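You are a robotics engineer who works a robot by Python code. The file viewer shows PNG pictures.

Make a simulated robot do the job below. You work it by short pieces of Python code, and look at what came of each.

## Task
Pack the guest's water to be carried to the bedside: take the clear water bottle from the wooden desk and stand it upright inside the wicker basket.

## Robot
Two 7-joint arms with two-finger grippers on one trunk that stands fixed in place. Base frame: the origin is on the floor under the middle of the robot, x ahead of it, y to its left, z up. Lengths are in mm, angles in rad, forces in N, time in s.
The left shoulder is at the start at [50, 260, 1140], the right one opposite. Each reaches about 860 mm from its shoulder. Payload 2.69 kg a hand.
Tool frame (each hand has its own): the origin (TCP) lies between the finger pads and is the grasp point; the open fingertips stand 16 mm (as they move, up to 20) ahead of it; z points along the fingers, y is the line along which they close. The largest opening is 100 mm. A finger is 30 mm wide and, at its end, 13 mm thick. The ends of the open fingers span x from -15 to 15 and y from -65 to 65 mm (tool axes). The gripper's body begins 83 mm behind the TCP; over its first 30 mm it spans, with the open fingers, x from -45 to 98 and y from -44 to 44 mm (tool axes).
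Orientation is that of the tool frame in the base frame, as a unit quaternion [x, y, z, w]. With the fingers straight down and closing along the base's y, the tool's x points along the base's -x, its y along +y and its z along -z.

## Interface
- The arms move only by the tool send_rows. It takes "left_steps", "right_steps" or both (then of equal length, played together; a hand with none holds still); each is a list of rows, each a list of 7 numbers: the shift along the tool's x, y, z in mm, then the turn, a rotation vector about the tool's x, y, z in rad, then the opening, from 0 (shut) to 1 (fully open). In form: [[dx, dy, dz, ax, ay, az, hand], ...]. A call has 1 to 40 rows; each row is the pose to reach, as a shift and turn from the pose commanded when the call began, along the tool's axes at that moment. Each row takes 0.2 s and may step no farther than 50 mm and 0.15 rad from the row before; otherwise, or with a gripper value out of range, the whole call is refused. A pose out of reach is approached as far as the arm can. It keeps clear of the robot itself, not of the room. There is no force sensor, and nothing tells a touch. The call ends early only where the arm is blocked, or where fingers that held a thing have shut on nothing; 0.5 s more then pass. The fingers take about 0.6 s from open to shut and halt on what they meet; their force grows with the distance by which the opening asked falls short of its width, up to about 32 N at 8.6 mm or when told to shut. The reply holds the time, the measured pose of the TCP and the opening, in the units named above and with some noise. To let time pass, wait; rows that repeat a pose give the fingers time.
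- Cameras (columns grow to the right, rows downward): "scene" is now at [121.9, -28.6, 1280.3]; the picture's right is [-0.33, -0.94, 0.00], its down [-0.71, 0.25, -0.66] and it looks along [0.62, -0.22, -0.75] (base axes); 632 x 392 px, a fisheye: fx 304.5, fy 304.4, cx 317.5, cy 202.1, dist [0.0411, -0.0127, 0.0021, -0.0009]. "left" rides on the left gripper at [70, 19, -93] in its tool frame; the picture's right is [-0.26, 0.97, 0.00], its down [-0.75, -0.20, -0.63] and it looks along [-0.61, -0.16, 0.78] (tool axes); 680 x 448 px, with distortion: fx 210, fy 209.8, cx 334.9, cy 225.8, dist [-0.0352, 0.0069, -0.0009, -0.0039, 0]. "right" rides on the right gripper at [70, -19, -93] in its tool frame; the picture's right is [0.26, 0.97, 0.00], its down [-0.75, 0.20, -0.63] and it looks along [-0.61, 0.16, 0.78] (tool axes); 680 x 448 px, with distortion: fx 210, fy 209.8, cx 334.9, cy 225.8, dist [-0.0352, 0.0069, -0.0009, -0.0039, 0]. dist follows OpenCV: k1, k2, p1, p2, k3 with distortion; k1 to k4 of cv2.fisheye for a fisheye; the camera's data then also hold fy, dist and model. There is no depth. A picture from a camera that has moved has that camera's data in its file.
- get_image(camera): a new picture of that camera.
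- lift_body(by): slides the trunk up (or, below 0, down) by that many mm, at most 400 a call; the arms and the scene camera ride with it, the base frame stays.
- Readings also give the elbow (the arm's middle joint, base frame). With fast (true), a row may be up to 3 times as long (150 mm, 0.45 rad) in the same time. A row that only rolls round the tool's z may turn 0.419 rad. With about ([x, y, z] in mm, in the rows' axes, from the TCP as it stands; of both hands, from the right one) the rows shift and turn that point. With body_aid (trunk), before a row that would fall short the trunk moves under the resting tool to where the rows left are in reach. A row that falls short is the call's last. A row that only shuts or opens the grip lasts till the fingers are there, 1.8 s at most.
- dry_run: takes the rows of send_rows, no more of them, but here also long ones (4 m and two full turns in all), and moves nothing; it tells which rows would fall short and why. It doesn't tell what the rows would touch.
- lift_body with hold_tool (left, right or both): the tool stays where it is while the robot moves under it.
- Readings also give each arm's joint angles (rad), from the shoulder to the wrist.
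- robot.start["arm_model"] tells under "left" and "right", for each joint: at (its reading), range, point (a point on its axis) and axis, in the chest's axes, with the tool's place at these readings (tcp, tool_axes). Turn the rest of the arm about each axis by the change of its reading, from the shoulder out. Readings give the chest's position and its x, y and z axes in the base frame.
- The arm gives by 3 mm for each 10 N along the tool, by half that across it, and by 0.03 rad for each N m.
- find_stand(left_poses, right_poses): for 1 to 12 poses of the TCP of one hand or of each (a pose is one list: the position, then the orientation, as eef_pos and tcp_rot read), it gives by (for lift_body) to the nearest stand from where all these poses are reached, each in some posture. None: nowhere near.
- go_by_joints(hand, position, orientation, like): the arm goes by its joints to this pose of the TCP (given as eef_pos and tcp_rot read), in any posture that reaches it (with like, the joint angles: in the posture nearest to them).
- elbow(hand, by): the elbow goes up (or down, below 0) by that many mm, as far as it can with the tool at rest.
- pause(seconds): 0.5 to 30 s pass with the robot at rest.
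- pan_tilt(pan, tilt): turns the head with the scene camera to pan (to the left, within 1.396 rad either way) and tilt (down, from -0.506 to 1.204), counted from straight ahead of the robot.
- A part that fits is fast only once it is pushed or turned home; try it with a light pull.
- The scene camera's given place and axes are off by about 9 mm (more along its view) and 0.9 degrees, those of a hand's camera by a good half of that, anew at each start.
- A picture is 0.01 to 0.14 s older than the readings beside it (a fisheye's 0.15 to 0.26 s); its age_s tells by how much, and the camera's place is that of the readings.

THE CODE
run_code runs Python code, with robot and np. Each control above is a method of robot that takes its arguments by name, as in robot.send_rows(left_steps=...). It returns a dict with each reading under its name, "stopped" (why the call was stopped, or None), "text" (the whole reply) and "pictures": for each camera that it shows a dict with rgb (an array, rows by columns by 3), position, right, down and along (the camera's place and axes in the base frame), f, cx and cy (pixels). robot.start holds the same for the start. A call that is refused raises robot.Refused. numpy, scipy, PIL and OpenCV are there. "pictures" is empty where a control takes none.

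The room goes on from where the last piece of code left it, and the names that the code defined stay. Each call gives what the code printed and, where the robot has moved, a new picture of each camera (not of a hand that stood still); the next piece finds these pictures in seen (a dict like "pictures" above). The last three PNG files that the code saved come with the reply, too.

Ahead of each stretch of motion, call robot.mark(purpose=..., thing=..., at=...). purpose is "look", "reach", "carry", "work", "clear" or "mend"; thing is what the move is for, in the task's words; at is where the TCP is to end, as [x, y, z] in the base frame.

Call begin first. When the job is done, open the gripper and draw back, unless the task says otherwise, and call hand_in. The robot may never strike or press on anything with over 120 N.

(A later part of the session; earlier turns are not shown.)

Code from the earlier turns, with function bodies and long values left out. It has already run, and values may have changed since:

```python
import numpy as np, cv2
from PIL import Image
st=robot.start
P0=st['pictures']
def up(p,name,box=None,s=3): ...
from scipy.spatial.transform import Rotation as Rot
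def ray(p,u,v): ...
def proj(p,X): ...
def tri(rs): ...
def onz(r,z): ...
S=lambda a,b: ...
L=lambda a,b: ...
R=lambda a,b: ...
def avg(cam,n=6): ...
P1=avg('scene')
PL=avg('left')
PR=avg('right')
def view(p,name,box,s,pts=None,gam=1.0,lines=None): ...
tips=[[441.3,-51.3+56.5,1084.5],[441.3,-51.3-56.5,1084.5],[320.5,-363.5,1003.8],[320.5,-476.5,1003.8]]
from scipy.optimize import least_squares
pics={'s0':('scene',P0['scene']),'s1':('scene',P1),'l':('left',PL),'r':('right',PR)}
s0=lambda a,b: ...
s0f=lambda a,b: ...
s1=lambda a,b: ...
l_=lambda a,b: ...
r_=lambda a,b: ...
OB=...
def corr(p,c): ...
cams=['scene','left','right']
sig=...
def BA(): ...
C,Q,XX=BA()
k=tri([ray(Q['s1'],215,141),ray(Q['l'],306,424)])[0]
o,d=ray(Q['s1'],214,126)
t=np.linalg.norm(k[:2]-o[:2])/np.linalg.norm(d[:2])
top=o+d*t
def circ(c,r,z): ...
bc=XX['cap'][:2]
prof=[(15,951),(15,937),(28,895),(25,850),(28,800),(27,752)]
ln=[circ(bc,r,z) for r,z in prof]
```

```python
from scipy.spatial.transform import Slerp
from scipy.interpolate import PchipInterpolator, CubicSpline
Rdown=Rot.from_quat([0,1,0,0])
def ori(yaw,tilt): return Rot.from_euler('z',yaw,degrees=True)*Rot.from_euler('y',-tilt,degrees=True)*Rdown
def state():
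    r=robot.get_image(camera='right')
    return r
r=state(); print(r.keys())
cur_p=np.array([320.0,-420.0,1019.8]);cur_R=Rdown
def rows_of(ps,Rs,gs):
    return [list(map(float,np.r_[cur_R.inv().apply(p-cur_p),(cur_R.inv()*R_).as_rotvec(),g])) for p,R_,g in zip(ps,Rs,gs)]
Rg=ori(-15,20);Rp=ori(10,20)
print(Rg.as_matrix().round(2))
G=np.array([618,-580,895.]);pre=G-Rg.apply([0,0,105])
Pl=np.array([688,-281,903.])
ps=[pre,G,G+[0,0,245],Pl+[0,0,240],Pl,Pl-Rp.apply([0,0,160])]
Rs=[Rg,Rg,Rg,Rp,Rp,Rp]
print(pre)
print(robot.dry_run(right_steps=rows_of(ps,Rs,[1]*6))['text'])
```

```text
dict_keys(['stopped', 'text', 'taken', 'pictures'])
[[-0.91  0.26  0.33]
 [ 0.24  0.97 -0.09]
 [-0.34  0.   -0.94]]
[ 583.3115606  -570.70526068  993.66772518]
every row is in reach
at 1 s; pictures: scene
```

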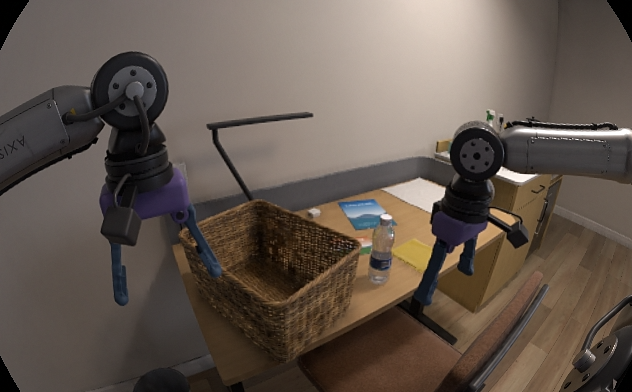

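```python
def plan(way,R1,n,g0,g1,rot_win=(0,1),g_win=(0,1)):
    W=np.array([cur_p]+[np.array(w,float) for w in way])
    d=np.r_[0,np.cumsum(np.linalg.norm(np.diff(W,axis=0),axis=1))]
    f=PchipInterpolator(d/d[-1],W,axis=0)
    uu=np.linspace(0,1,500);pp=f(uu);al=np.r_[0,np.cumsum(np.linalg.norm(np.diff(pp,axis=0),axis=1))]
    t=np.arange(1,n+1)/n;s=(1-np.cos(np.pi*t))/2
    ps=f(np.interp(s,al/al[-1],uu))
    sl=Slerp([0,1],Rot.concatenate([cur_R,R1]))
    w=lambda win:np.clip((s-win[0])/(win[1]-win[0]),0,1)
    return ps,[sl(x) for x in w(rot_win)],g0+(g1-g0)*w(g_win)
def go(ps,Rs,gs):
    global cur_p,cur_R,last
    r=robot.send_rows(right_steps=rows_of(ps,Rs,gs));last=r
    if r['stopped'] is None: cur_p=np.array(ps[-1]);cur_R=Rs[-1]
    else: cur_p=np.array(r['right_eef_pos']);cur_R=Rot.from_quat(r['right_tcp_rot'])
    print('stopped',r['stopped'],'| aim',np.round(ps[-1],1),'at',r['right_eef_pos'],'rot err',(Rs[-1].inv()*Rot.from_quat(r['right_tcp_rot'])).as_rotvec().round(3),'width',r['right_width'],'elbow',r['right_elbow'],'chest',r['chest position'],'q',r['right_joint angles'])
    return r
robot.mark(purpose="reach",thing="clear water bottle",at=G.tolist())
r=go(*plan([[470,-530,1018],pre],Rg,13,1,1))
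```

```text
stopped None | aim [ 583.3 -570.7  993.7] at [581.6, -570.9, 993.0] rot err [-0.002 -0.002 -0.001] width 100.0 elbow [204.3, -528.2, 1262.4] chest [0.5, 0.7, 1139.8] q [-0.81, 2.18, 0.438, 1.246, 2.028, -0.96, 0.269]
at 4 s; pictures: scene, right
```

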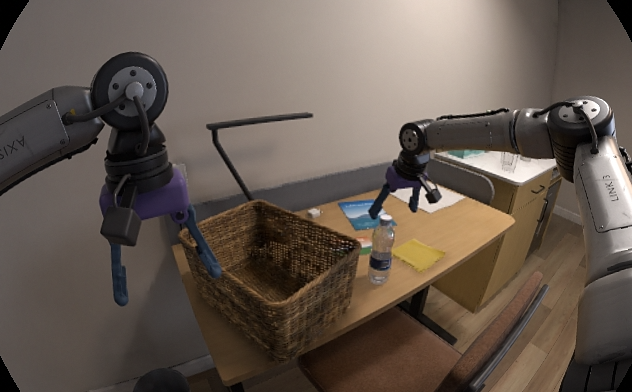

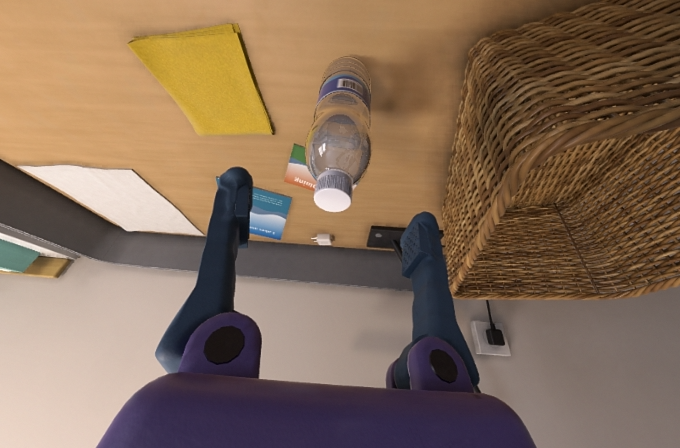

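```python
PR2=avg('right');P2=avg('scene')
pics['r2']=('right',PR2);pics['s2']=('scene',P2)
q=corr(PR2,C['right'])
prof=[(15,951),(15,932),(30.5,900),(30,800),(29,752)]
view(q,'r.png',(270,40,410,230),6,None,1,[circ(bc,r,z) for r,z in prof])
view(q,'l.png',(100,0,560,320),3,[XX[k] for k in XX if k[:3] not in('tip','foo','cab')],1)
```

```text
at 4 s; pictures: r.png, l.png
```

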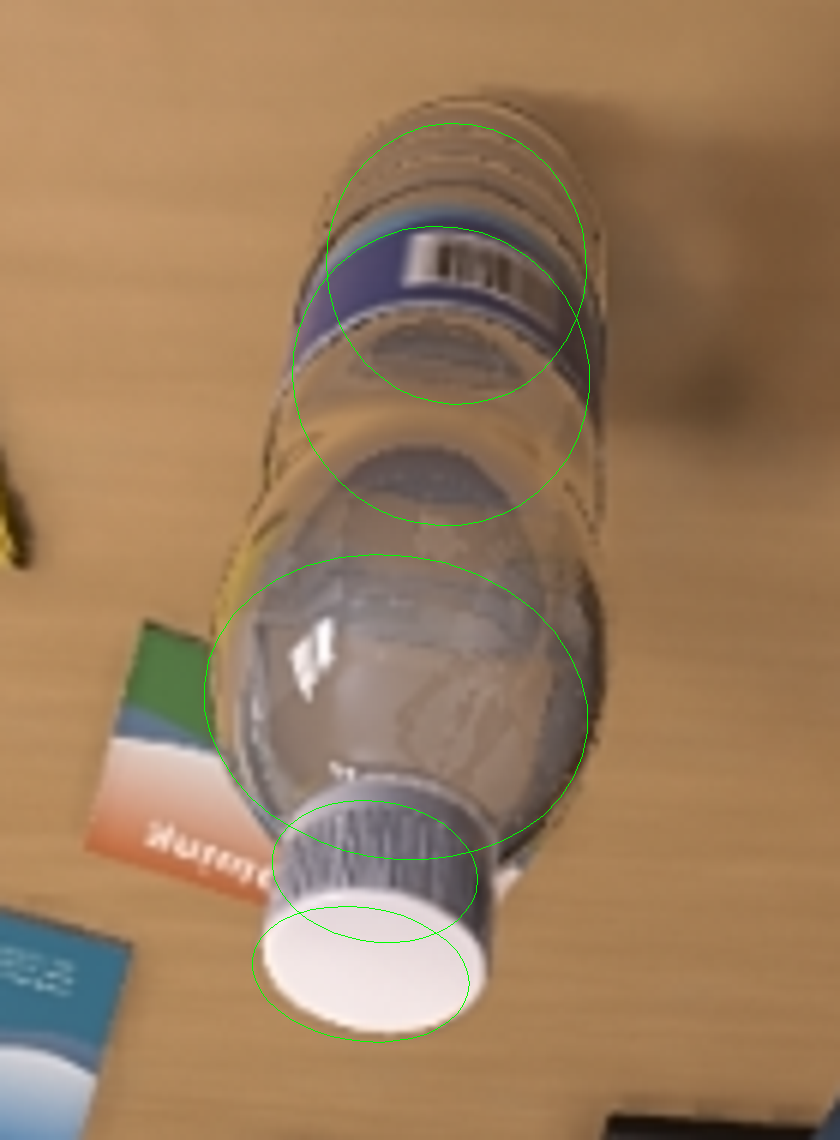

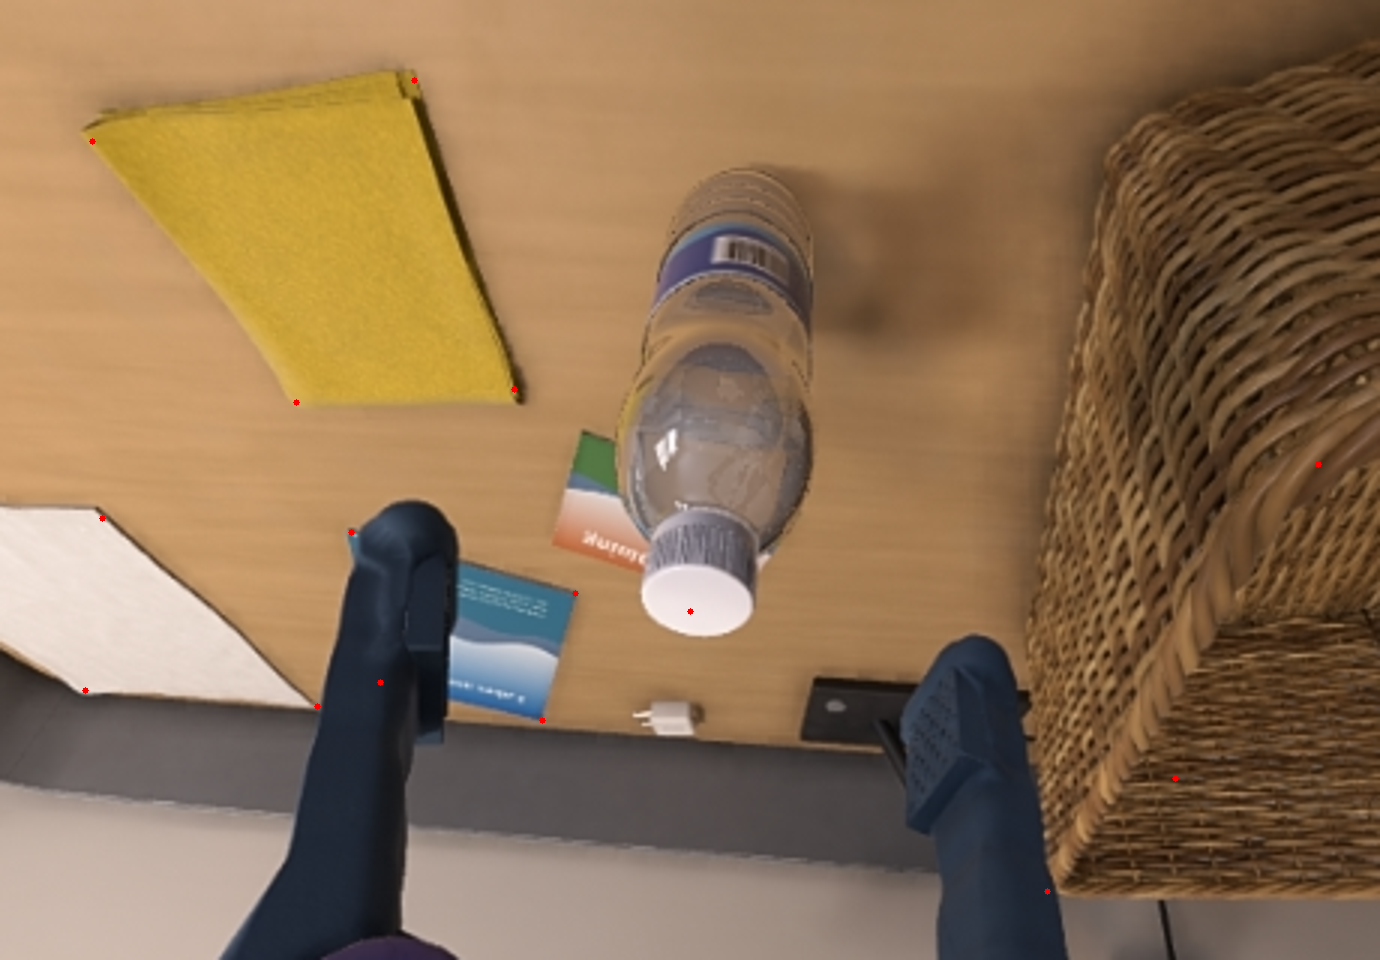

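```python
r2=lambda a,b:('r2',100+a/3-.5,b/3-.5)
for k,uv in {'cap':(697.5,600),'cloth1':(296,404),'cloth2':(413,72),'cloth3':(516,401),'cloth4':(84,130),'bookNL':(577,593),'bookFL':(543,720),'bookNR':(351,531),'paperFL':(318,707),'paperNL':(99,507),'paperFR':(83,693),'C':(1057,888),'B':(1305,455)}.items():
    OB[k][0].append(r2(*uv))
OB['paperNL']=([o for o in OB['paperNL'][0] if o[0]!='l'],'desk',1.2)
C,Q,XX=BA()
bc=XX['cap'][:2];zt=XX['cap'][2]
prof=[(15,zt),(15,zt-19),(29,zt-45),(31,zt-60),(30,zt-75),(31,800),(30,755)]
view(Q['r2'],'r.png',(270,40,410,230),6,None,1,[circ(bc,r,z) for r,z in prof])
view(Q['s1'],'s.png',(345,200,425,295),11,None,0.8,[circ(bc,r,z) for r,z in prof])
```

```text
cost 21.478059247987314
A [ 491.  -211.3  944.5] [[4.1, -0.2], [-0.3, -0.2], [1.7, -0.6]]
B [ 565.5 -450.1  942.8] [[1.5, -0.2], [0.1, -0.0], [0.7, 2.6], [-0.0, -2.1], [0.2, 0.1]]
C [ 905.1 -348.   942.2] [[-0.3, -0.1], [-0.3, 0.5], [-1.3, -0.3], [1.4, 0.6], [-0.7, 0.3]]
D [ 824.6 -102.   943. ] [[0.2, -0.6], [0.1, 0.3], [0.3, -0.2]]
cap [ 615.7 -577.3  951.9] [[0.3, 0.4], [-0.3, 0.6], [-0.1, -0.2], [-0.0, 0.4]]
cloth1 [ 703.1 -835.5  753.7] [[0.4, -0.6], [0.1, -0.6], [0.4, 0.5], [-0.1, -0.5]]
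cloth2 [ 556.7 -702.4  754.3] [[-0.6, 0.6], [-0.3, 0.3], [-0.5, -0.5], [0.1, 0.2]]
cloth3 [ 693.1 -700.6  754.5] [[-2.2, -1.9], [-2.2, 0.5], [-1.0, 0.1], [-0.3, -1.5]]
cloth4 [ 574.4 -851.   755.9] [[-0.7, -2.0], [0.4, -0.3], [0.4, 0.2]]
bookFR [1038.  -943.   750.2] [[0.0, -0.1], [-0.0, 0.4], [-0.1, 0.2], [-0.0, -0.1]]
bookFL [1096.8 -782.5  750.4] [[0.1, -0.5], [-0.1, 0.6], [-0.1, -0.0]]
bookNR [ 812.9 -859.1  750. ] [[0.4, 0.0], [0.1, 0.3], [-0.0, 0.0], [0.0, -0.1]]
bookNL [ 867.8 -700.3  750.5] [[-0.5, -0.6], [0.2, 0.4], [-0.2, -0.2]]
paperFL [ 1107.8 -1052.6   750.2] [[0.1, 0.0], [0.2, -0.1], [0.5, 0.3], [-0.0, 0.3], [-0.3, -0.3]]
paperNL [  802.4 -1054.5   750.3] [[0.1, 0.1], [0.4, 0.1], [-0.5, 0.3]]
paperFR [ 1120.4 -1361.7   750.3] [[-0.1, -0.5], [0.2, -0.0], [-0.2, 0.2], [0.2, -0.4]]
deskNL [522.1 -79.5 750.2] [[0.6, -0.2], [-1.6, -0.0], [-0.6, -0.3]]
deskFL [1117.1  -81.9  750.4] [[-0.2, -0.4], [0.4, 0.3], [0.2, -0.1]]
footL [ 569.1 -138.6  -20.9] [[0.2, 0.1], [0.2, -0.1], [0.1, 0.3]]
cabinet [  612.4 -1477.3    43.8] [[-0.1, 0.4], [-0.1, -0.1], [-0.1, 0.2]]
tipL1 [ 440.7    9.4 1084.3] [[-0.1, -0.3], [1.3, -0.3]]
tipL2 [ 440.7 -108.7 1084. ] [[-0.5, 0.0], [0.0, -0.3]]
tipR1 [ 320.3 -363.7 1004. ] [[-0.0, 0.5], [-0.2, -0.4]]
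tipR2 [ 319.3 -478.  1005.2] [[-0.8, 0.1], [-0.5, 0.3]]
desk 750.3636087069247 rim 943.1228444421473 {'scene': array([ 1.52560e+00, -1.84380e+00,  1.09445e+01,  9.80000e-03,
        2.08000e-02,  5.40000e-03]), 'left': array([ 2.6474e+00, -5.1170e-01,  6.9740e+00, -6.0000e-04,  1.6000e-03,
       -4.0000e-04]), 'right': array([ 3.8400e-01,  1.4880e-01, -1.8934e+00,  1.1000e-03, -1.8000e-03,
       -3.3000e-03])}
at 4 s; pictures: r.png, s.png
```

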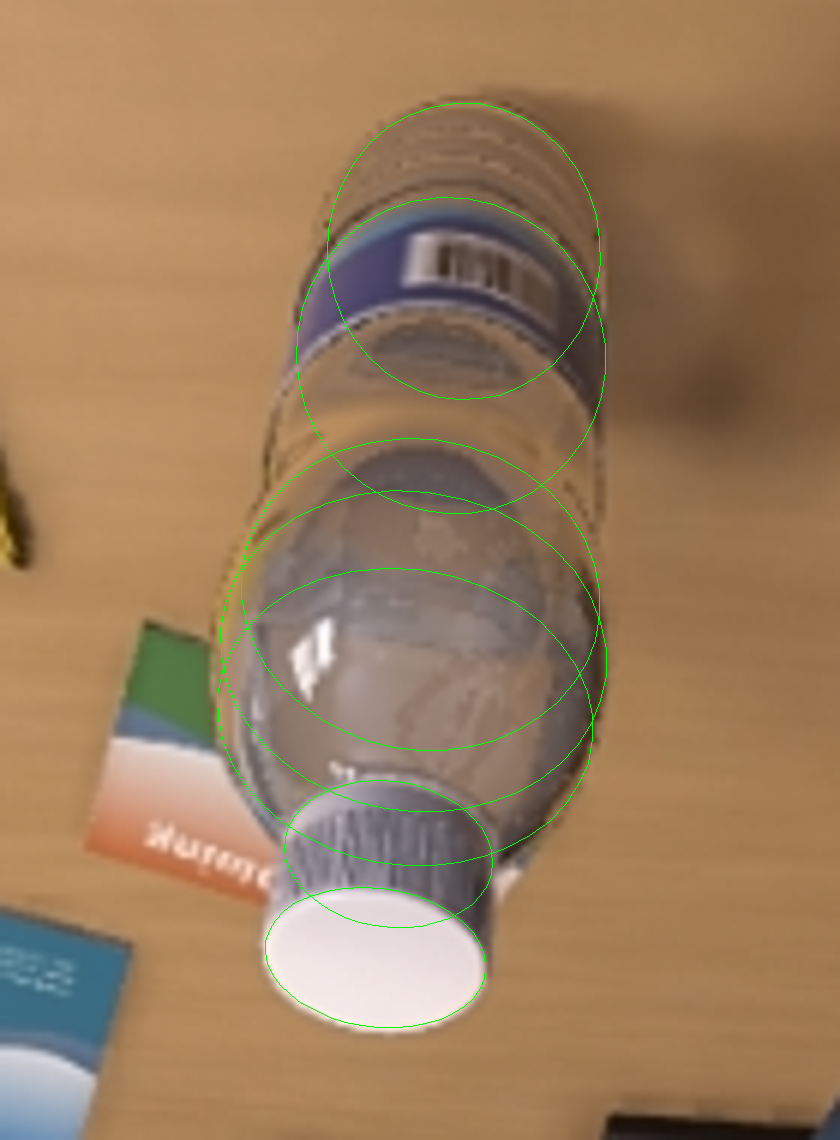

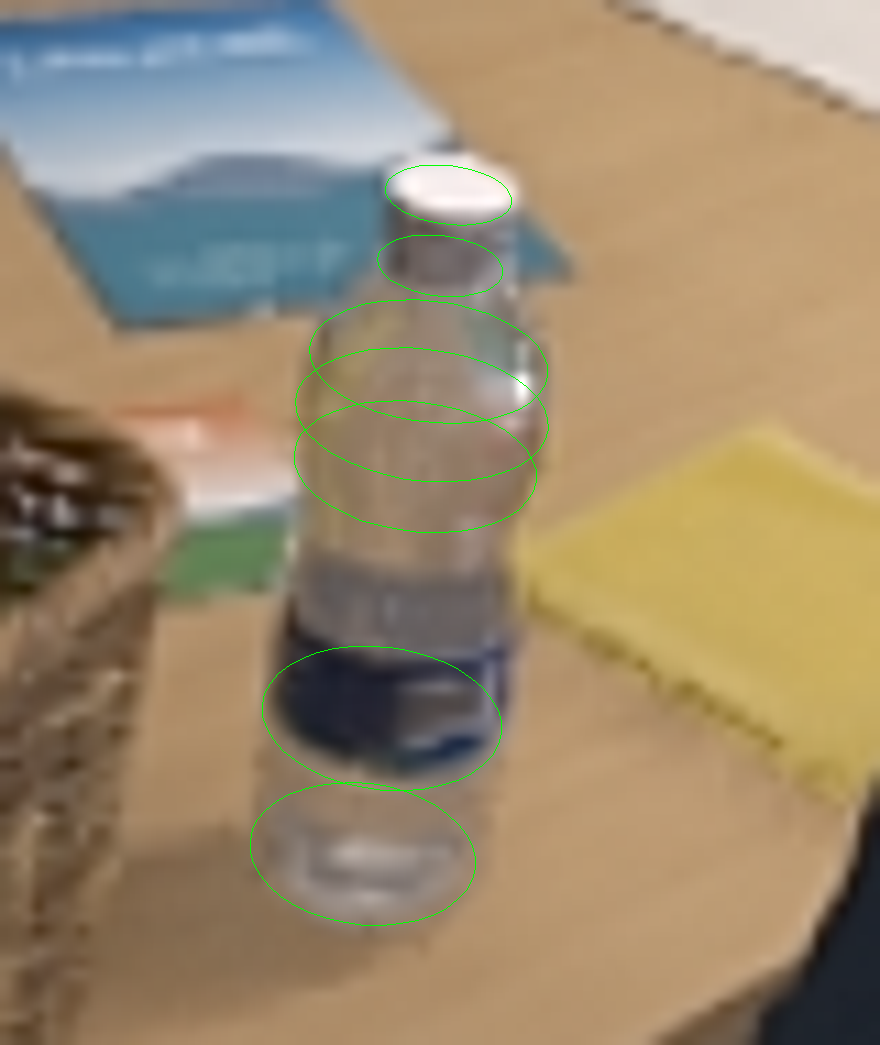

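```python
G=np.array([617.0,-577.8,891.])
robot.mark(purpose="reach",thing="clear water bottle",at=G.tolist())
ps,Rs,gs=plan([G],Rg,7,1,1)
ps=list(ps)+[G,G];Rs+= [Rg,Rg];gs=list(gs)+[1,0.5]
r=go(ps,Rs,gs)
```

```text
stopped None | aim [ 617.  -577.8  891. ] at [618.1, -577.9, 891.6] rot err [-0.002 -0.004 -0.001] width 58.5 elbow [262.0, -505.2, 1211.2] chest [0.5, 0.6, 1139.8] q [-1.162, 2.272, 0.51, 1.035, 2.168, -0.777, 0.168]
at 7 s; pictures: scene, right
```

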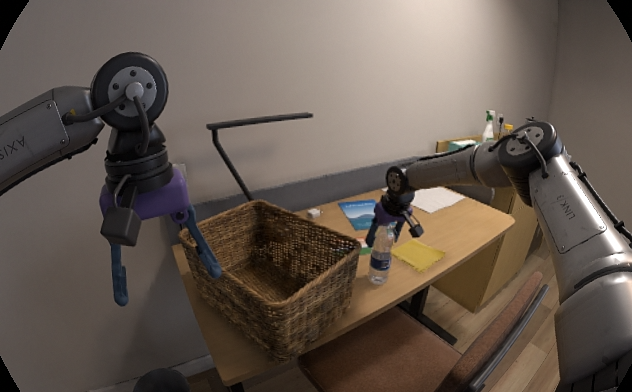

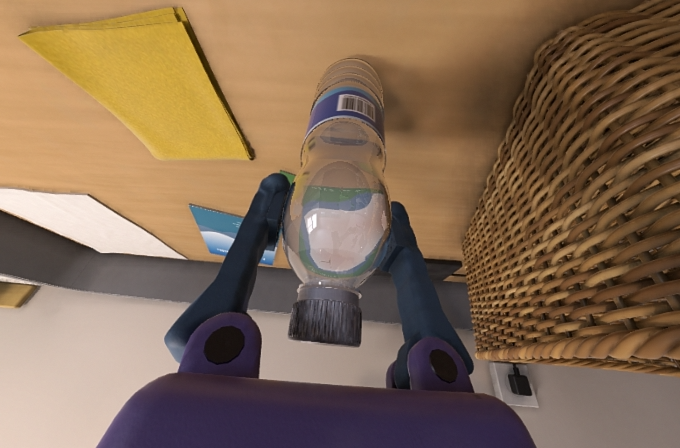

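```python
PG=avg('right');PGs=avg('scene');Gm=np.array(last['right_eef_pos']);Gq=Rot.from_quat(last['right_tcp_rot'])
Pl=np.array([688,-280,899.])
pl=plan([G+[0,0,130],G+[6,28,228],[650,-435,1140],[683,-305,1122],[688,-280,1060]],Rp,24,.5,.5,rot_win=(.2,.9))
d=robot.dry_run(right_steps=rows_of(*pl));print(d['text'])
if 'every row is in reach' in d['text']:
    robot.mark(purpose="carry",thing="clear water bottle",at=Pl.tolist())
    r=go(*pl)
```

```text
right hand would fall short: row 19, 20, 21, 22, 23, 24 (row 19: joint 1, 2 at its end (1 is at the shoulder); short by 12.0 mm and 0.017 rad; another posture of the arm reaches the last pose; with body_aid the robot looks for a place from which the rows are in reach)
at 7 s; pictures: scene
```

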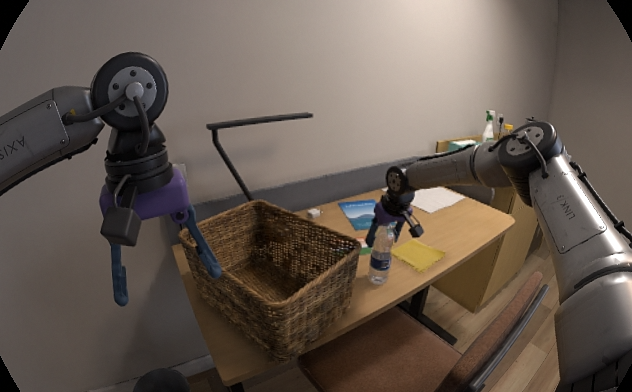

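```python
AM=st['arm_model']['right']
q0=np.array(AM['at']);pts=np.array(AM['point']);axs=np.array(AM['axis']);axs/=np.linalg.norm(axs,axis=1)[:,None];rng=np.array(AM['range'])
T0=Rot.from_matrix(np.array(AM['tool_axes']).T).as_matrix()
def fk(q,cz=1139.8):
    Rm=np.eye(3);t=np.zeros(3);J=[]
    for i in range(7):
        J.append(Rm@pts[i]+t)
        Ri=Rot.from_rotvec(axs[i]*(q[i]-q0[i])).as_matrix()
        t=t+Rm@(pts[i]-Ri@pts[i]);Rm=Rm@Ri
    c=np.array([.5,.6,cz])
    return Rm@np.array(AM['tcp'])+t+c,Rot.from_matrix(Rm@T0),np.array(J)+c
qn=np.array(last['right_joint angles'])
print(fk(qn)[0],fk(qn)[2][[3,5]])
def ik(p,R_,cz,qs,m=0.01):
    lo,hi=rng[:,0]+m,rng[:,1]-m
    def f(q):
        a,b,_=fk(q,cz);return np.r_[a-p,500*(R_.inv()*b).as_rotvec(),0.02*(q-qs)]
    s=least_squares(f,np.clip(qs,lo+1e-4,hi-1e-4),bounds=(lo,hi));return s.x,np.linalg.norm(s.fun[:6])
A_,B_,C_,D_=[XX[k][:2] for k in 'ABCD']
mid=(A_+B_)/2;u=((C_+D_)/2-mid);Lb=np.linalg.norm(u);u/=Lb;v=np.array([u[1],-u[0]])
print(mid,u,Lb,np.linalg.norm(A_-B_),np.linalg.norm(C_-D_))
for a in (120,135,150):
  for b in (0,30,50):
    for yaw in (5,20,35):
      p=mid+a*u+b*v
      print(a,b,yaw,p.round(),[round(ik(np.r_[p,z],ori(yaw,20),1139.8,qn)[1],1) for z in (899,960,1000,1060,1130)])
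```

```text
[ 617.62774512 -578.085805    892.41971619] [[ 259.67553767 -505.23522283 1211.38853516]
 [ 549.18772111 -559.77865016 1084.78879001]]
[ 528.26580776 -330.70232259] [0.95402296 0.29973354] 352.7693320830147 250.2465244074792 258.82994338334106
120 0 5 [ 643. -295.] [np.float64(6.6), np.float64(0.0), np.float64(0.0), np.float64(0.0), np.float64(0.0)]
120 0 20 [ 643. -295.] [np.float64(3.2), np.float64(0.0), np.float64(0.0), np.float64(0.0), np.float64(0.0)]
120 0 35 [ 643. -295.] [np.float64(4.9), np.float64(0.0), np.float64(0.0), np.float64(0.0), np.float64(0.0)]
120 30 5 [ 652. -323.] [np.float64(3.8), np.float64(0.0), np.float64(0.0), np.float64(0.0), np.float64(0.0)]
120 30 20 [ 652. -323.] [np.float64(2.0), np.float64(0.0), np.float64(0.0), np.float64(0.0), np.float64(0.0)]
120 30 35 [ 652. -323.] [np.float64(5.2), np.float64(0.0), np.float64(0.0), np.float64(0.0), np.float64(0.0)]
120 50 5 [ 658. -342.] [np.float64(3.3), np.float64(0.0), np.float64(0.0), np.float64(0.0), np.float64(0.0)]
120 50 20 [ 658. -342.] [np.float64(2.6), np.float64(0.0), np.float64(0.0), np.float64(0.0), np.float64(0.0)]
120 50 35 [ 658. -342.] [np.float64(6.8), np.float64(0.0), np.float64(0.0), np.float64(0.0), np.float64(0.0)]
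135 0 5 [ 657. -290.] [np.float64(19.3), np.float64(0.0), np.float64(0.0), np.float64(0.0), np.float64(0.0)]
135 0 20 [ 657. -290.] [np.float64(16.0), np.float64(0.0), np.float64(0.0), np.float64(0.0), np.float64(0.0)]
135 0 35 [ 657. -290.] [np.float64(17.7), np.float64(0.0), np.float64(0.0), np.float64(0.0), np.float64(0.0)]
135 30 5 [ 666. -319.] [np.float64(16.6), np.float64(0.0), np.float64(0.0), np.float64(0.0), np.float64(0.0)]
135 30 20 [ 666. -319.] [np.float64(14.8), np.float64(0.0), np.float64(0.0), np.float64(0.0), np.float64(0.0)]
135 30 35 [ 666. -319.] [np.float64(18.0), np.float64(0.0), np.float64(0.0), np.float64(0.0), np.float64(0.0)]
135 50 5 [ 672. -338.] [np.float64(16.2), np.float64(0.0), np.float64(0.0), np.float64(0.0), np.float64(0.0)]
135 50 20 [ 672. -338.] [np.float64(15.4), np.float64(0.0), np.float64(0.0), np.float64(0.0), np.float64(0.0)]
135 50 35 [ 672. -338.] [np.float64(19.6), np.float64(0.0), np.float64(0.0), np.float64(0.0), np.float64(0.0)]
150 0 5 [ 671. -286.] [np.float64(32.1), np.float64(11.1), np.float64(2.5), np.float64(0.0), np.float64(4.8)]
150 0 20 [ 671. -286.] [np.float64(28.9), np.float64(7.7), np.float64(0.0), np.float64(0.0), np.float64(1.8)]
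150 0 35 [ 671. -286.] [np.float64(30.7), np.float64(9.7), np.float64(1.2), np.float64(0.0), np.float64(3.9)]
150 30 5 [ 680. -314.] [np.float64(29.5), np.float64(8.5), np.float64(0.0), np.float64(0.0), np.float64(2.6)]
150 30 20 [ 680. -314.] [np.float64(27.8), np.float64(6.7), np.float64(0.0), np.float64(0.0), np.float64(1.1)]
150 30 35 [ 680. -314.] [np.float64(31.0), np.float64(10.2), np.float64(1.8), np.float64(0.0), np.float64(4.8)]
150 50 5 [ 686. -333.] [np.float64(29.1), np.float64(8.2), np.float64(0.0), np.float64(0.0), np.float64(2.6)]
150 50 20 [ 686. -333.] [np.float64(28.4), np.float64(7.4), np.float64(0.0), np.float64(0.0), np.float64(2.1)]
150 50 35 [ 686. -333.] [np.float64(32.5), np.float64(11.9), np.float64(3.6), np.float64(0.0), np.float64(6.8)]
at 7 s; pictures: none, as the robot has not moved
```

```python
pxy=mid+140*u+15*v;print(pxy)
Pl=np.r_[pxy,899.];Rp=ori(16,20)
pl=plan([G+[0,0,130],G+[4,28,228],[640,-445,1138],np.r_[pxy+[-4,-22],1118],np.r_[pxy,1030]],Rp,25,.5,.5,rot_win=(.2,.85))
print(np.round(pl[0]))
d=robot.dry_run(right_steps=rows_of(*pl));print(d['text'])
if 'every row is in reach' in d['text']:
    robot.mark(purpose="carry",thing="clear water bottle",at=Pl.tolist())
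    r=go(*pl)
```

```text
[ 666.32502507 -303.04997158]
[[ 617. -578.  893.]
 [ 617. -578.  900.]
 [ 617. -578.  911.]
 [ 617. -578.  926.]
 [ 617. -578.  944.]
 [ 617. -578.  967.]
 [ 617. -578.  993.]
 [ 617. -578. 1021.]
 [ 617. -575. 1052.]
 [ 618. -568. 1084.]
 [ 620. -554. 1115.]
 [ 626. -523. 1129.]
 [ 632. -489. 1135.]
 [ 638. -455. 1138.]
 [ 644. -422. 1137.]
 [ 650. -390. 1134.]
 [ 656. -360. 1130.]
 [ 661. -333. 1122.]
 [ 664. -316. 1104.]
 [ 665. -309. 1083.]
 [ 666. -306. 1065.]
 [ 666. -304. 1050.]
 [ 666. -303. 1039.]
 [ 666. -303. 1032.]
 [ 666. -303. 1030.]]
every row is in reach
stopped None | aim [ 666.3 -303.  1030. ] at [666.1, -303.5, 1029.1] rot err [ 0.002  0.    -0.002] width 58.5 elbow [298.5, -428.7, 1272.7] chest [0.6, -0.7, 1139.2] q [-1.035, 2.557, 0.84, 1.208, 2.084, -1.033, 0.141]
at 13 s; pictures: scene, right
```

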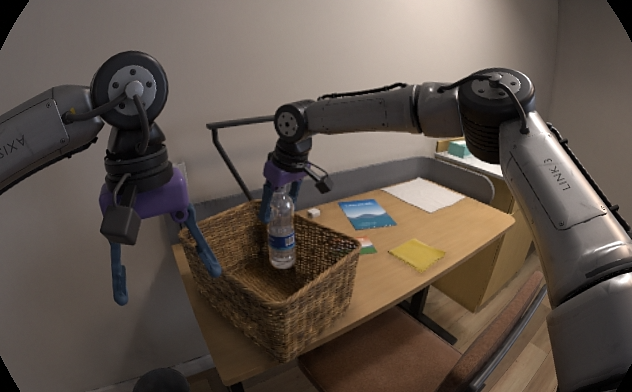

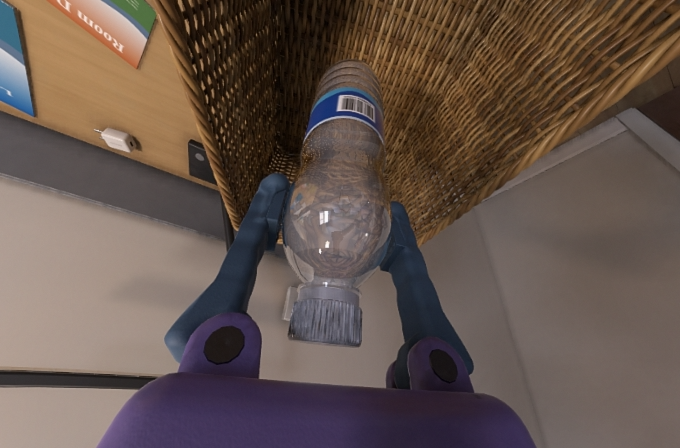

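```python
PA=avg('right');PAs=avg('scene')
robot.mark(purpose="carry",thing="clear water bottle",at=Pl.tolist())
r=robot.lift_body(by=-90);last=r;print(r['text'])
cur_p=cur_p+[0,0,r['chest position'][2]-1139.2]
PB=avg('right');PBs=avg('scene')
view(PA,'l.png',(160,0,600,260),3.3,None,0.7)
view(PB,'r.png',(160,0,600,260),3.3,None,0.7)
view(PBs,'s.png',(160,100,400,340),4.5,None,0.7)
```

```text
clock: 14.3
left_eef_pos: [441.7, -49.9, 1011.0]
left_tcp_rot: [0.001, 1.0, -0.001, 0.0]
left_width: 99.9
left_joint angles: [1.864, 0.04, -1.433, 1.381, -1.306, 1.766, -1.756]
left_elbow: [365.2, 254.6, 1150.1]
right_eef_pos: [666.8, -303.4, 941.1]
right_tcp_rot: [-0.138, 0.975, 0.023, 0.172]
right_width: 58.5
right_joint angles: [-1.04, 2.555, 0.85, 1.204, 2.077, -1.04, 0.141]
right_elbow: [302.2, -431.0, 1177.9]
trunk travel left (down, up): [-108.0, 215.0]
chest position: [-0.1, -1.1, 1050.3]
chest axes: [[1.0, 0.0, -0.0002], [0.0, 1.0, 0.0001], [0.0002, -0.0001, 1.0]]
head pan, tilt: [-0.55, 0.45]
at 14 s; pictures: scene, right, left, l.png, r.png, s.png
```

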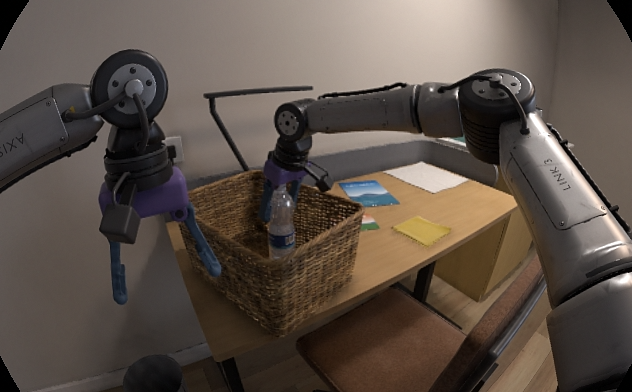

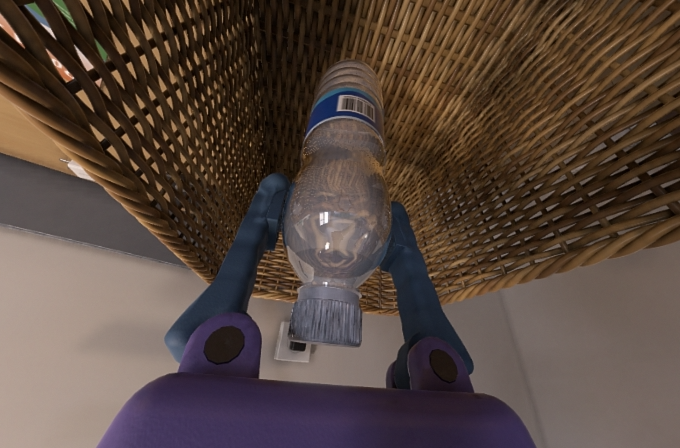

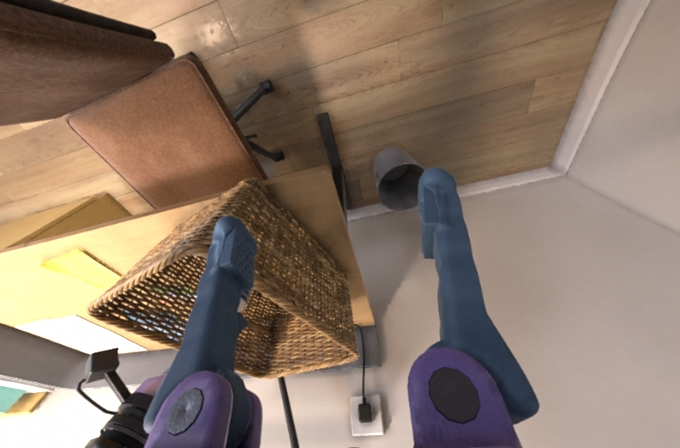

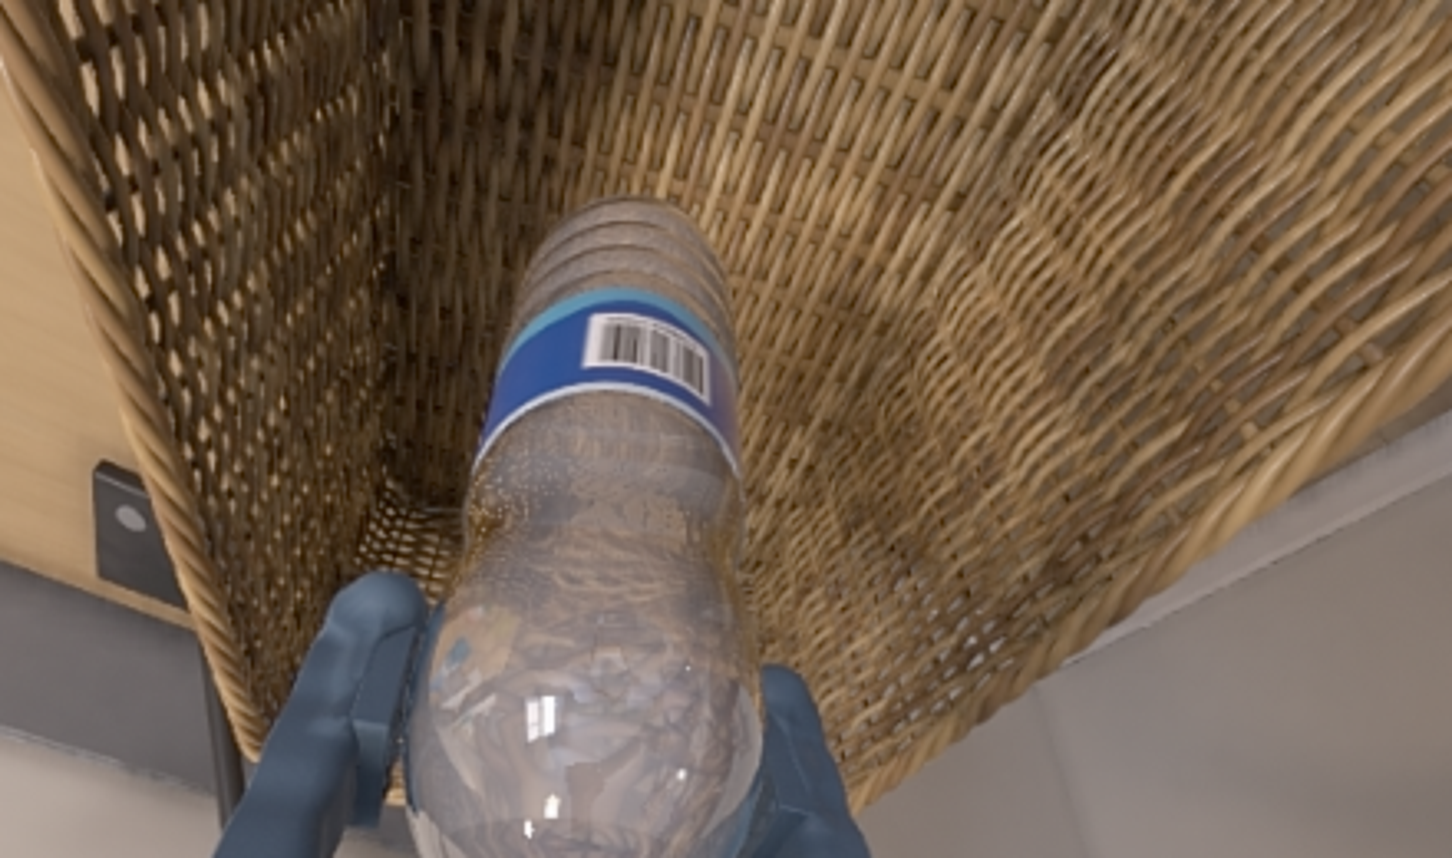

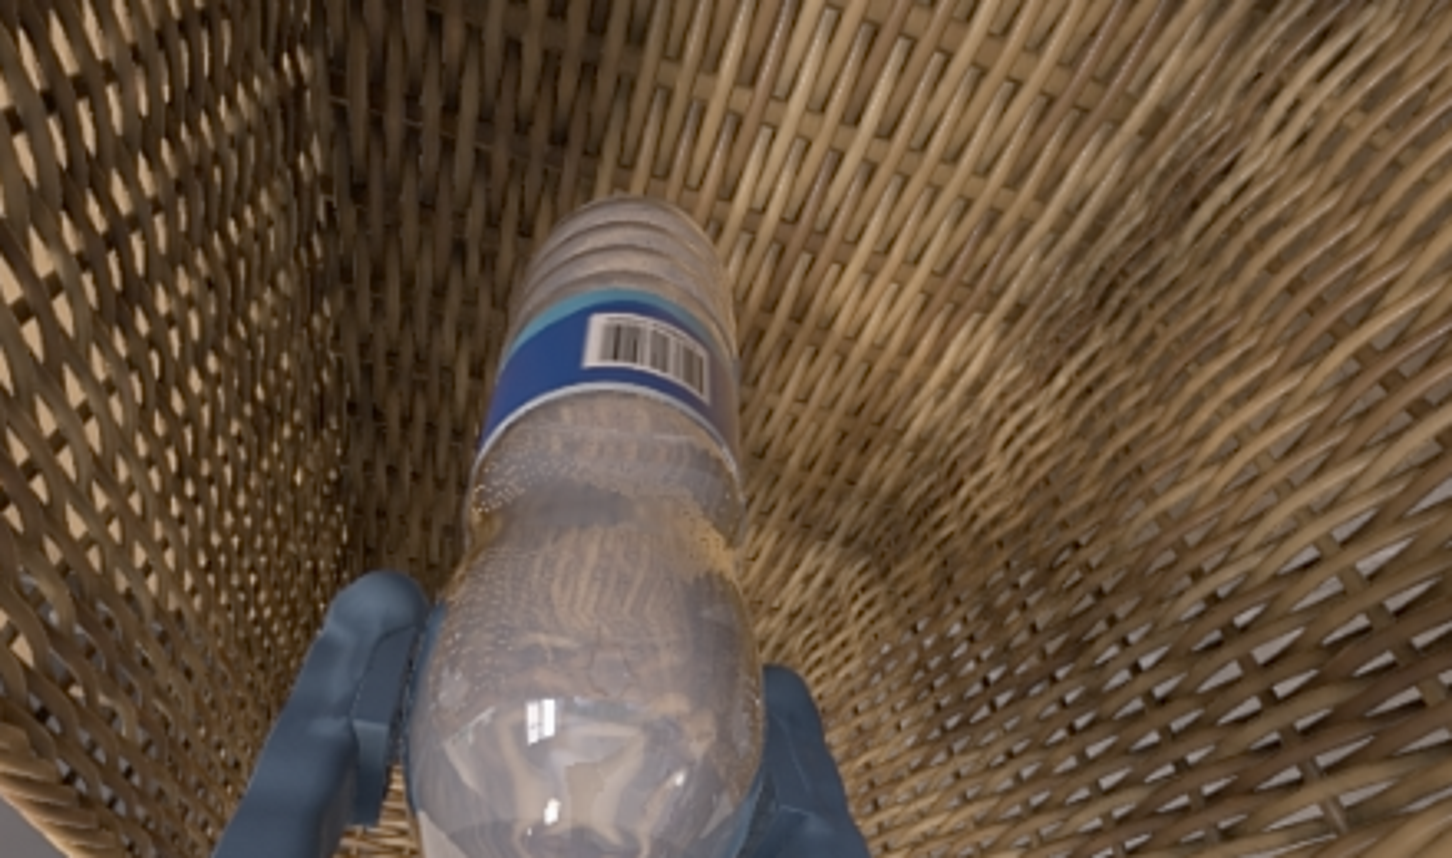

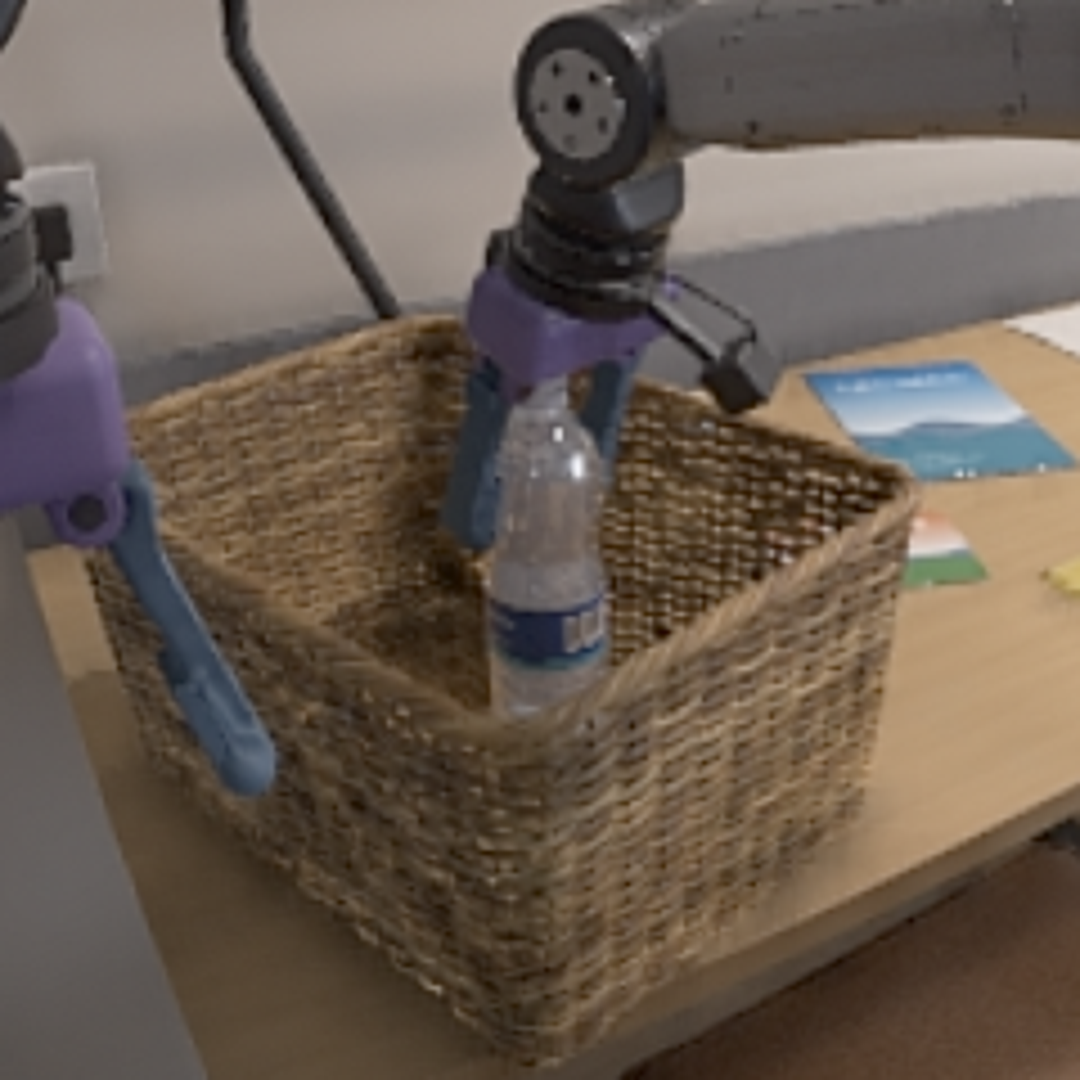

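```python
qa,qb=corr(PA,C['right']),corr(PB,C['right'])
def samp(q,X):
    uv=proj(q,X.reshape(-1,3)).reshape(X.shape[:2]+(2,)).astype(np.float32)
    g=np.log(q['rgb'].mean(2)+8).astype(np.float32)
    return cv2.remap(g,uv[...,0],uv[...,1],cv2.INTER_CUBIC),uv
def hp(a): return cv2.GaussianBlur(a,(0,0),0.8)-cv2.GaussianBlur(a,(0,0),5)
for uvp in [(330,30),(400,40),(440,60),(410,110),(290,60),(360,20)]:
    c=onz(ray(qb,*uvp),758)
    out=[]
    for z in np.arange(740,790,1.):
        c=onz(ray(qb,*uvp),z)
        gx,gy=np.meshgrid(np.arange(-18,19.),np.arange(-18,19.))
        X=np.stack([c[0]+gx,c[1]+gy,z+0*gx],-1)
        a,_=samp(qa,X);b,_=samp(qb,X)
        out.append((np.corrcoef(hp(a).ravel(),hp(b).ravel())[0,1],z))
    print(uvp,c,[(round(a,2),z) for a,z in sorted(out)[::-1][:4]])
```

```text
(330, 30) [ 638.2 -340.9  789. ] [(np.float64(0.11), np.float64(759.0)), (np.float64(0.11), np.float64(764.0)), (np.float64(0.11), np.float64(761.0)), (np.float64(0.11), np.float64(763.0))]
(400, 40) [ 613.5 -289.9  789. ] [(np.float64(0.22), np.float64(740.0)), (np.float64(0.22), np.float64(741.0)), (np.float64(0.22), np.float64(742.0)), (np.float64(0.22), np.float64(743.0))]
(440, 60) [ 605.3 -252.3  789. ] [(np.float64(0.95), np.float64(747.0)), (np.float64(0.95), np.float64(748.0)), (np.float64(0.95), np.float64(746.0)), (np.float64(0.94), np.float64(749.0))]
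(410, 110) [ 649.8 -241.   789. ] [(np.float64(0.88), np.float64(748.0)), (np.float64(0.88), np.float64(749.0)), (np.float64(0.87), np.float64(747.0)), (np.float64(0.87), np.float64(750.0))]
(290, 60) [ 675.3 -361.4  789. ] [(np.float64(0.78), np.float64(773.0)), (np.float64(0.78), np.float64(772.0)), (np.float64(0.78), np.float64(771.0)), (np.float64(0.78), np.float64(774.0))]
(360, 20) [ 620.7 -324.1  789. ] [(np.float64(0.05), np.float64(740.0)), (np.float64(0.05), np.float64(741.0)), (np.float64(0.04), np.float64(742.0)), (np.float64(0.04), np.float64(743.0))]
at 14 s; pictures: none, as the robot has not moved
```

```python
from scipy.optimize import minimize
mask=np.ones((448,680),np.uint8)
poly=np.array([[295,200],[298,135],[312,80],[328,58],[352,53],[374,63],[388,95],[392,200],[392,448],[295,448]])
cv2.fillPoly(mask,[poly],0);mask[:4]=0
aa,bb=np.meshgrid(np.arange(40,290,1.5),np.arange(-95,96,1.5))
XY=mid+aa[...,None]*u+bb[...,None]*v
def cost(x,show=False):
    X=np.concatenate([XY,np.full(aa.shape+(1,),x[0])],-1)
    q2=corr(qb,np.r_[0,0,0,x[1:4]*1e-3])
    a,ua=samp(qa,X);b,ub=samp(q2,X)
    m=(cv2.remap(mask,ua[...,0],ua[...,1],cv2.INTER_NEAREST)&cv2.remap(mask,ub[...,0],ub[...,1],cv2.INTER_NEAREST))>0
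    return -np.corrcoef(hp(a)[m],hp(b)[m])[0,1]
for z in (752,758,765):
    s=minimize(cost,[z,0,0,0],method='Nelder-Mead',options={'initial_simplex':np.array([z,0,0,0])+np.r_[np.zeros((1,4)),np.eye(4)*2],'xatol':.05,'fatol':1e-4});print(s.x.round(2),s.fun)
```

```text
[ 7.5419e+02 -7.5000e-01  1.7900e+00  1.9200e+00] -0.5156601243351405
[ 7.5455e+02 -6.4000e-01  1.6700e+00  2.3400e+00] -0.5165817468591868
[758.57  -1.69   0.92   3.52] -0.5142202917153809
at 14 s; pictures: none, as the robot has not moved
```

```python
Pl=np.r_[cur_p[:2],896.5]
pl=plan([Pl],Rp,7,.5,.5)
d=robot.dry_run(right_steps=rows_of(*pl));print(d['text'])
if 'every row is in reach' in d['text']:
    robot.mark(purpose="carry",thing="clear water bottle",at=Pl.tolist())
    r=go(*pl)
    PC=avg('right');PCs=avg('scene')
    view(PC,'r.png',(160,0,600,260),3.3,None,0.7)
    view(PCs,'s.png',(160,100,400,340),4.5,None,0.7)
    for nm,box in {'label':(310,88,380,135),'cap':(285,280,365,350)}.items():
        f=lambda p:p['rgb'].mean(2)[box[1]:box[3],box[0]:box[2]].astype(np.float32)
        print(nm,cv2.findTransformECC(f(PB),f(PC),np.eye(2,3,dtype=np.float32),cv2.MOTION_TRANSLATION)[1][:,2])
```

```text
every row is in reach
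stopped None | aim [ 666.3 -303.   896.5] at [666.7, -303.9, 899.5] rot err [ 0.007 -0.003 -0.001] width 58.5 elbow [309.0, -432.8, 1167.6] chest [-0.5, -0.9, 1049.6] q [-1.096, 2.548, 0.827, 1.232, 2.044, -0.955, 0.166]
label [ 0.11384613 -0.24052139]
cap [0.09713344 0.48848662]
at 16 s; pictures: scene, right, r.png, s.png
```

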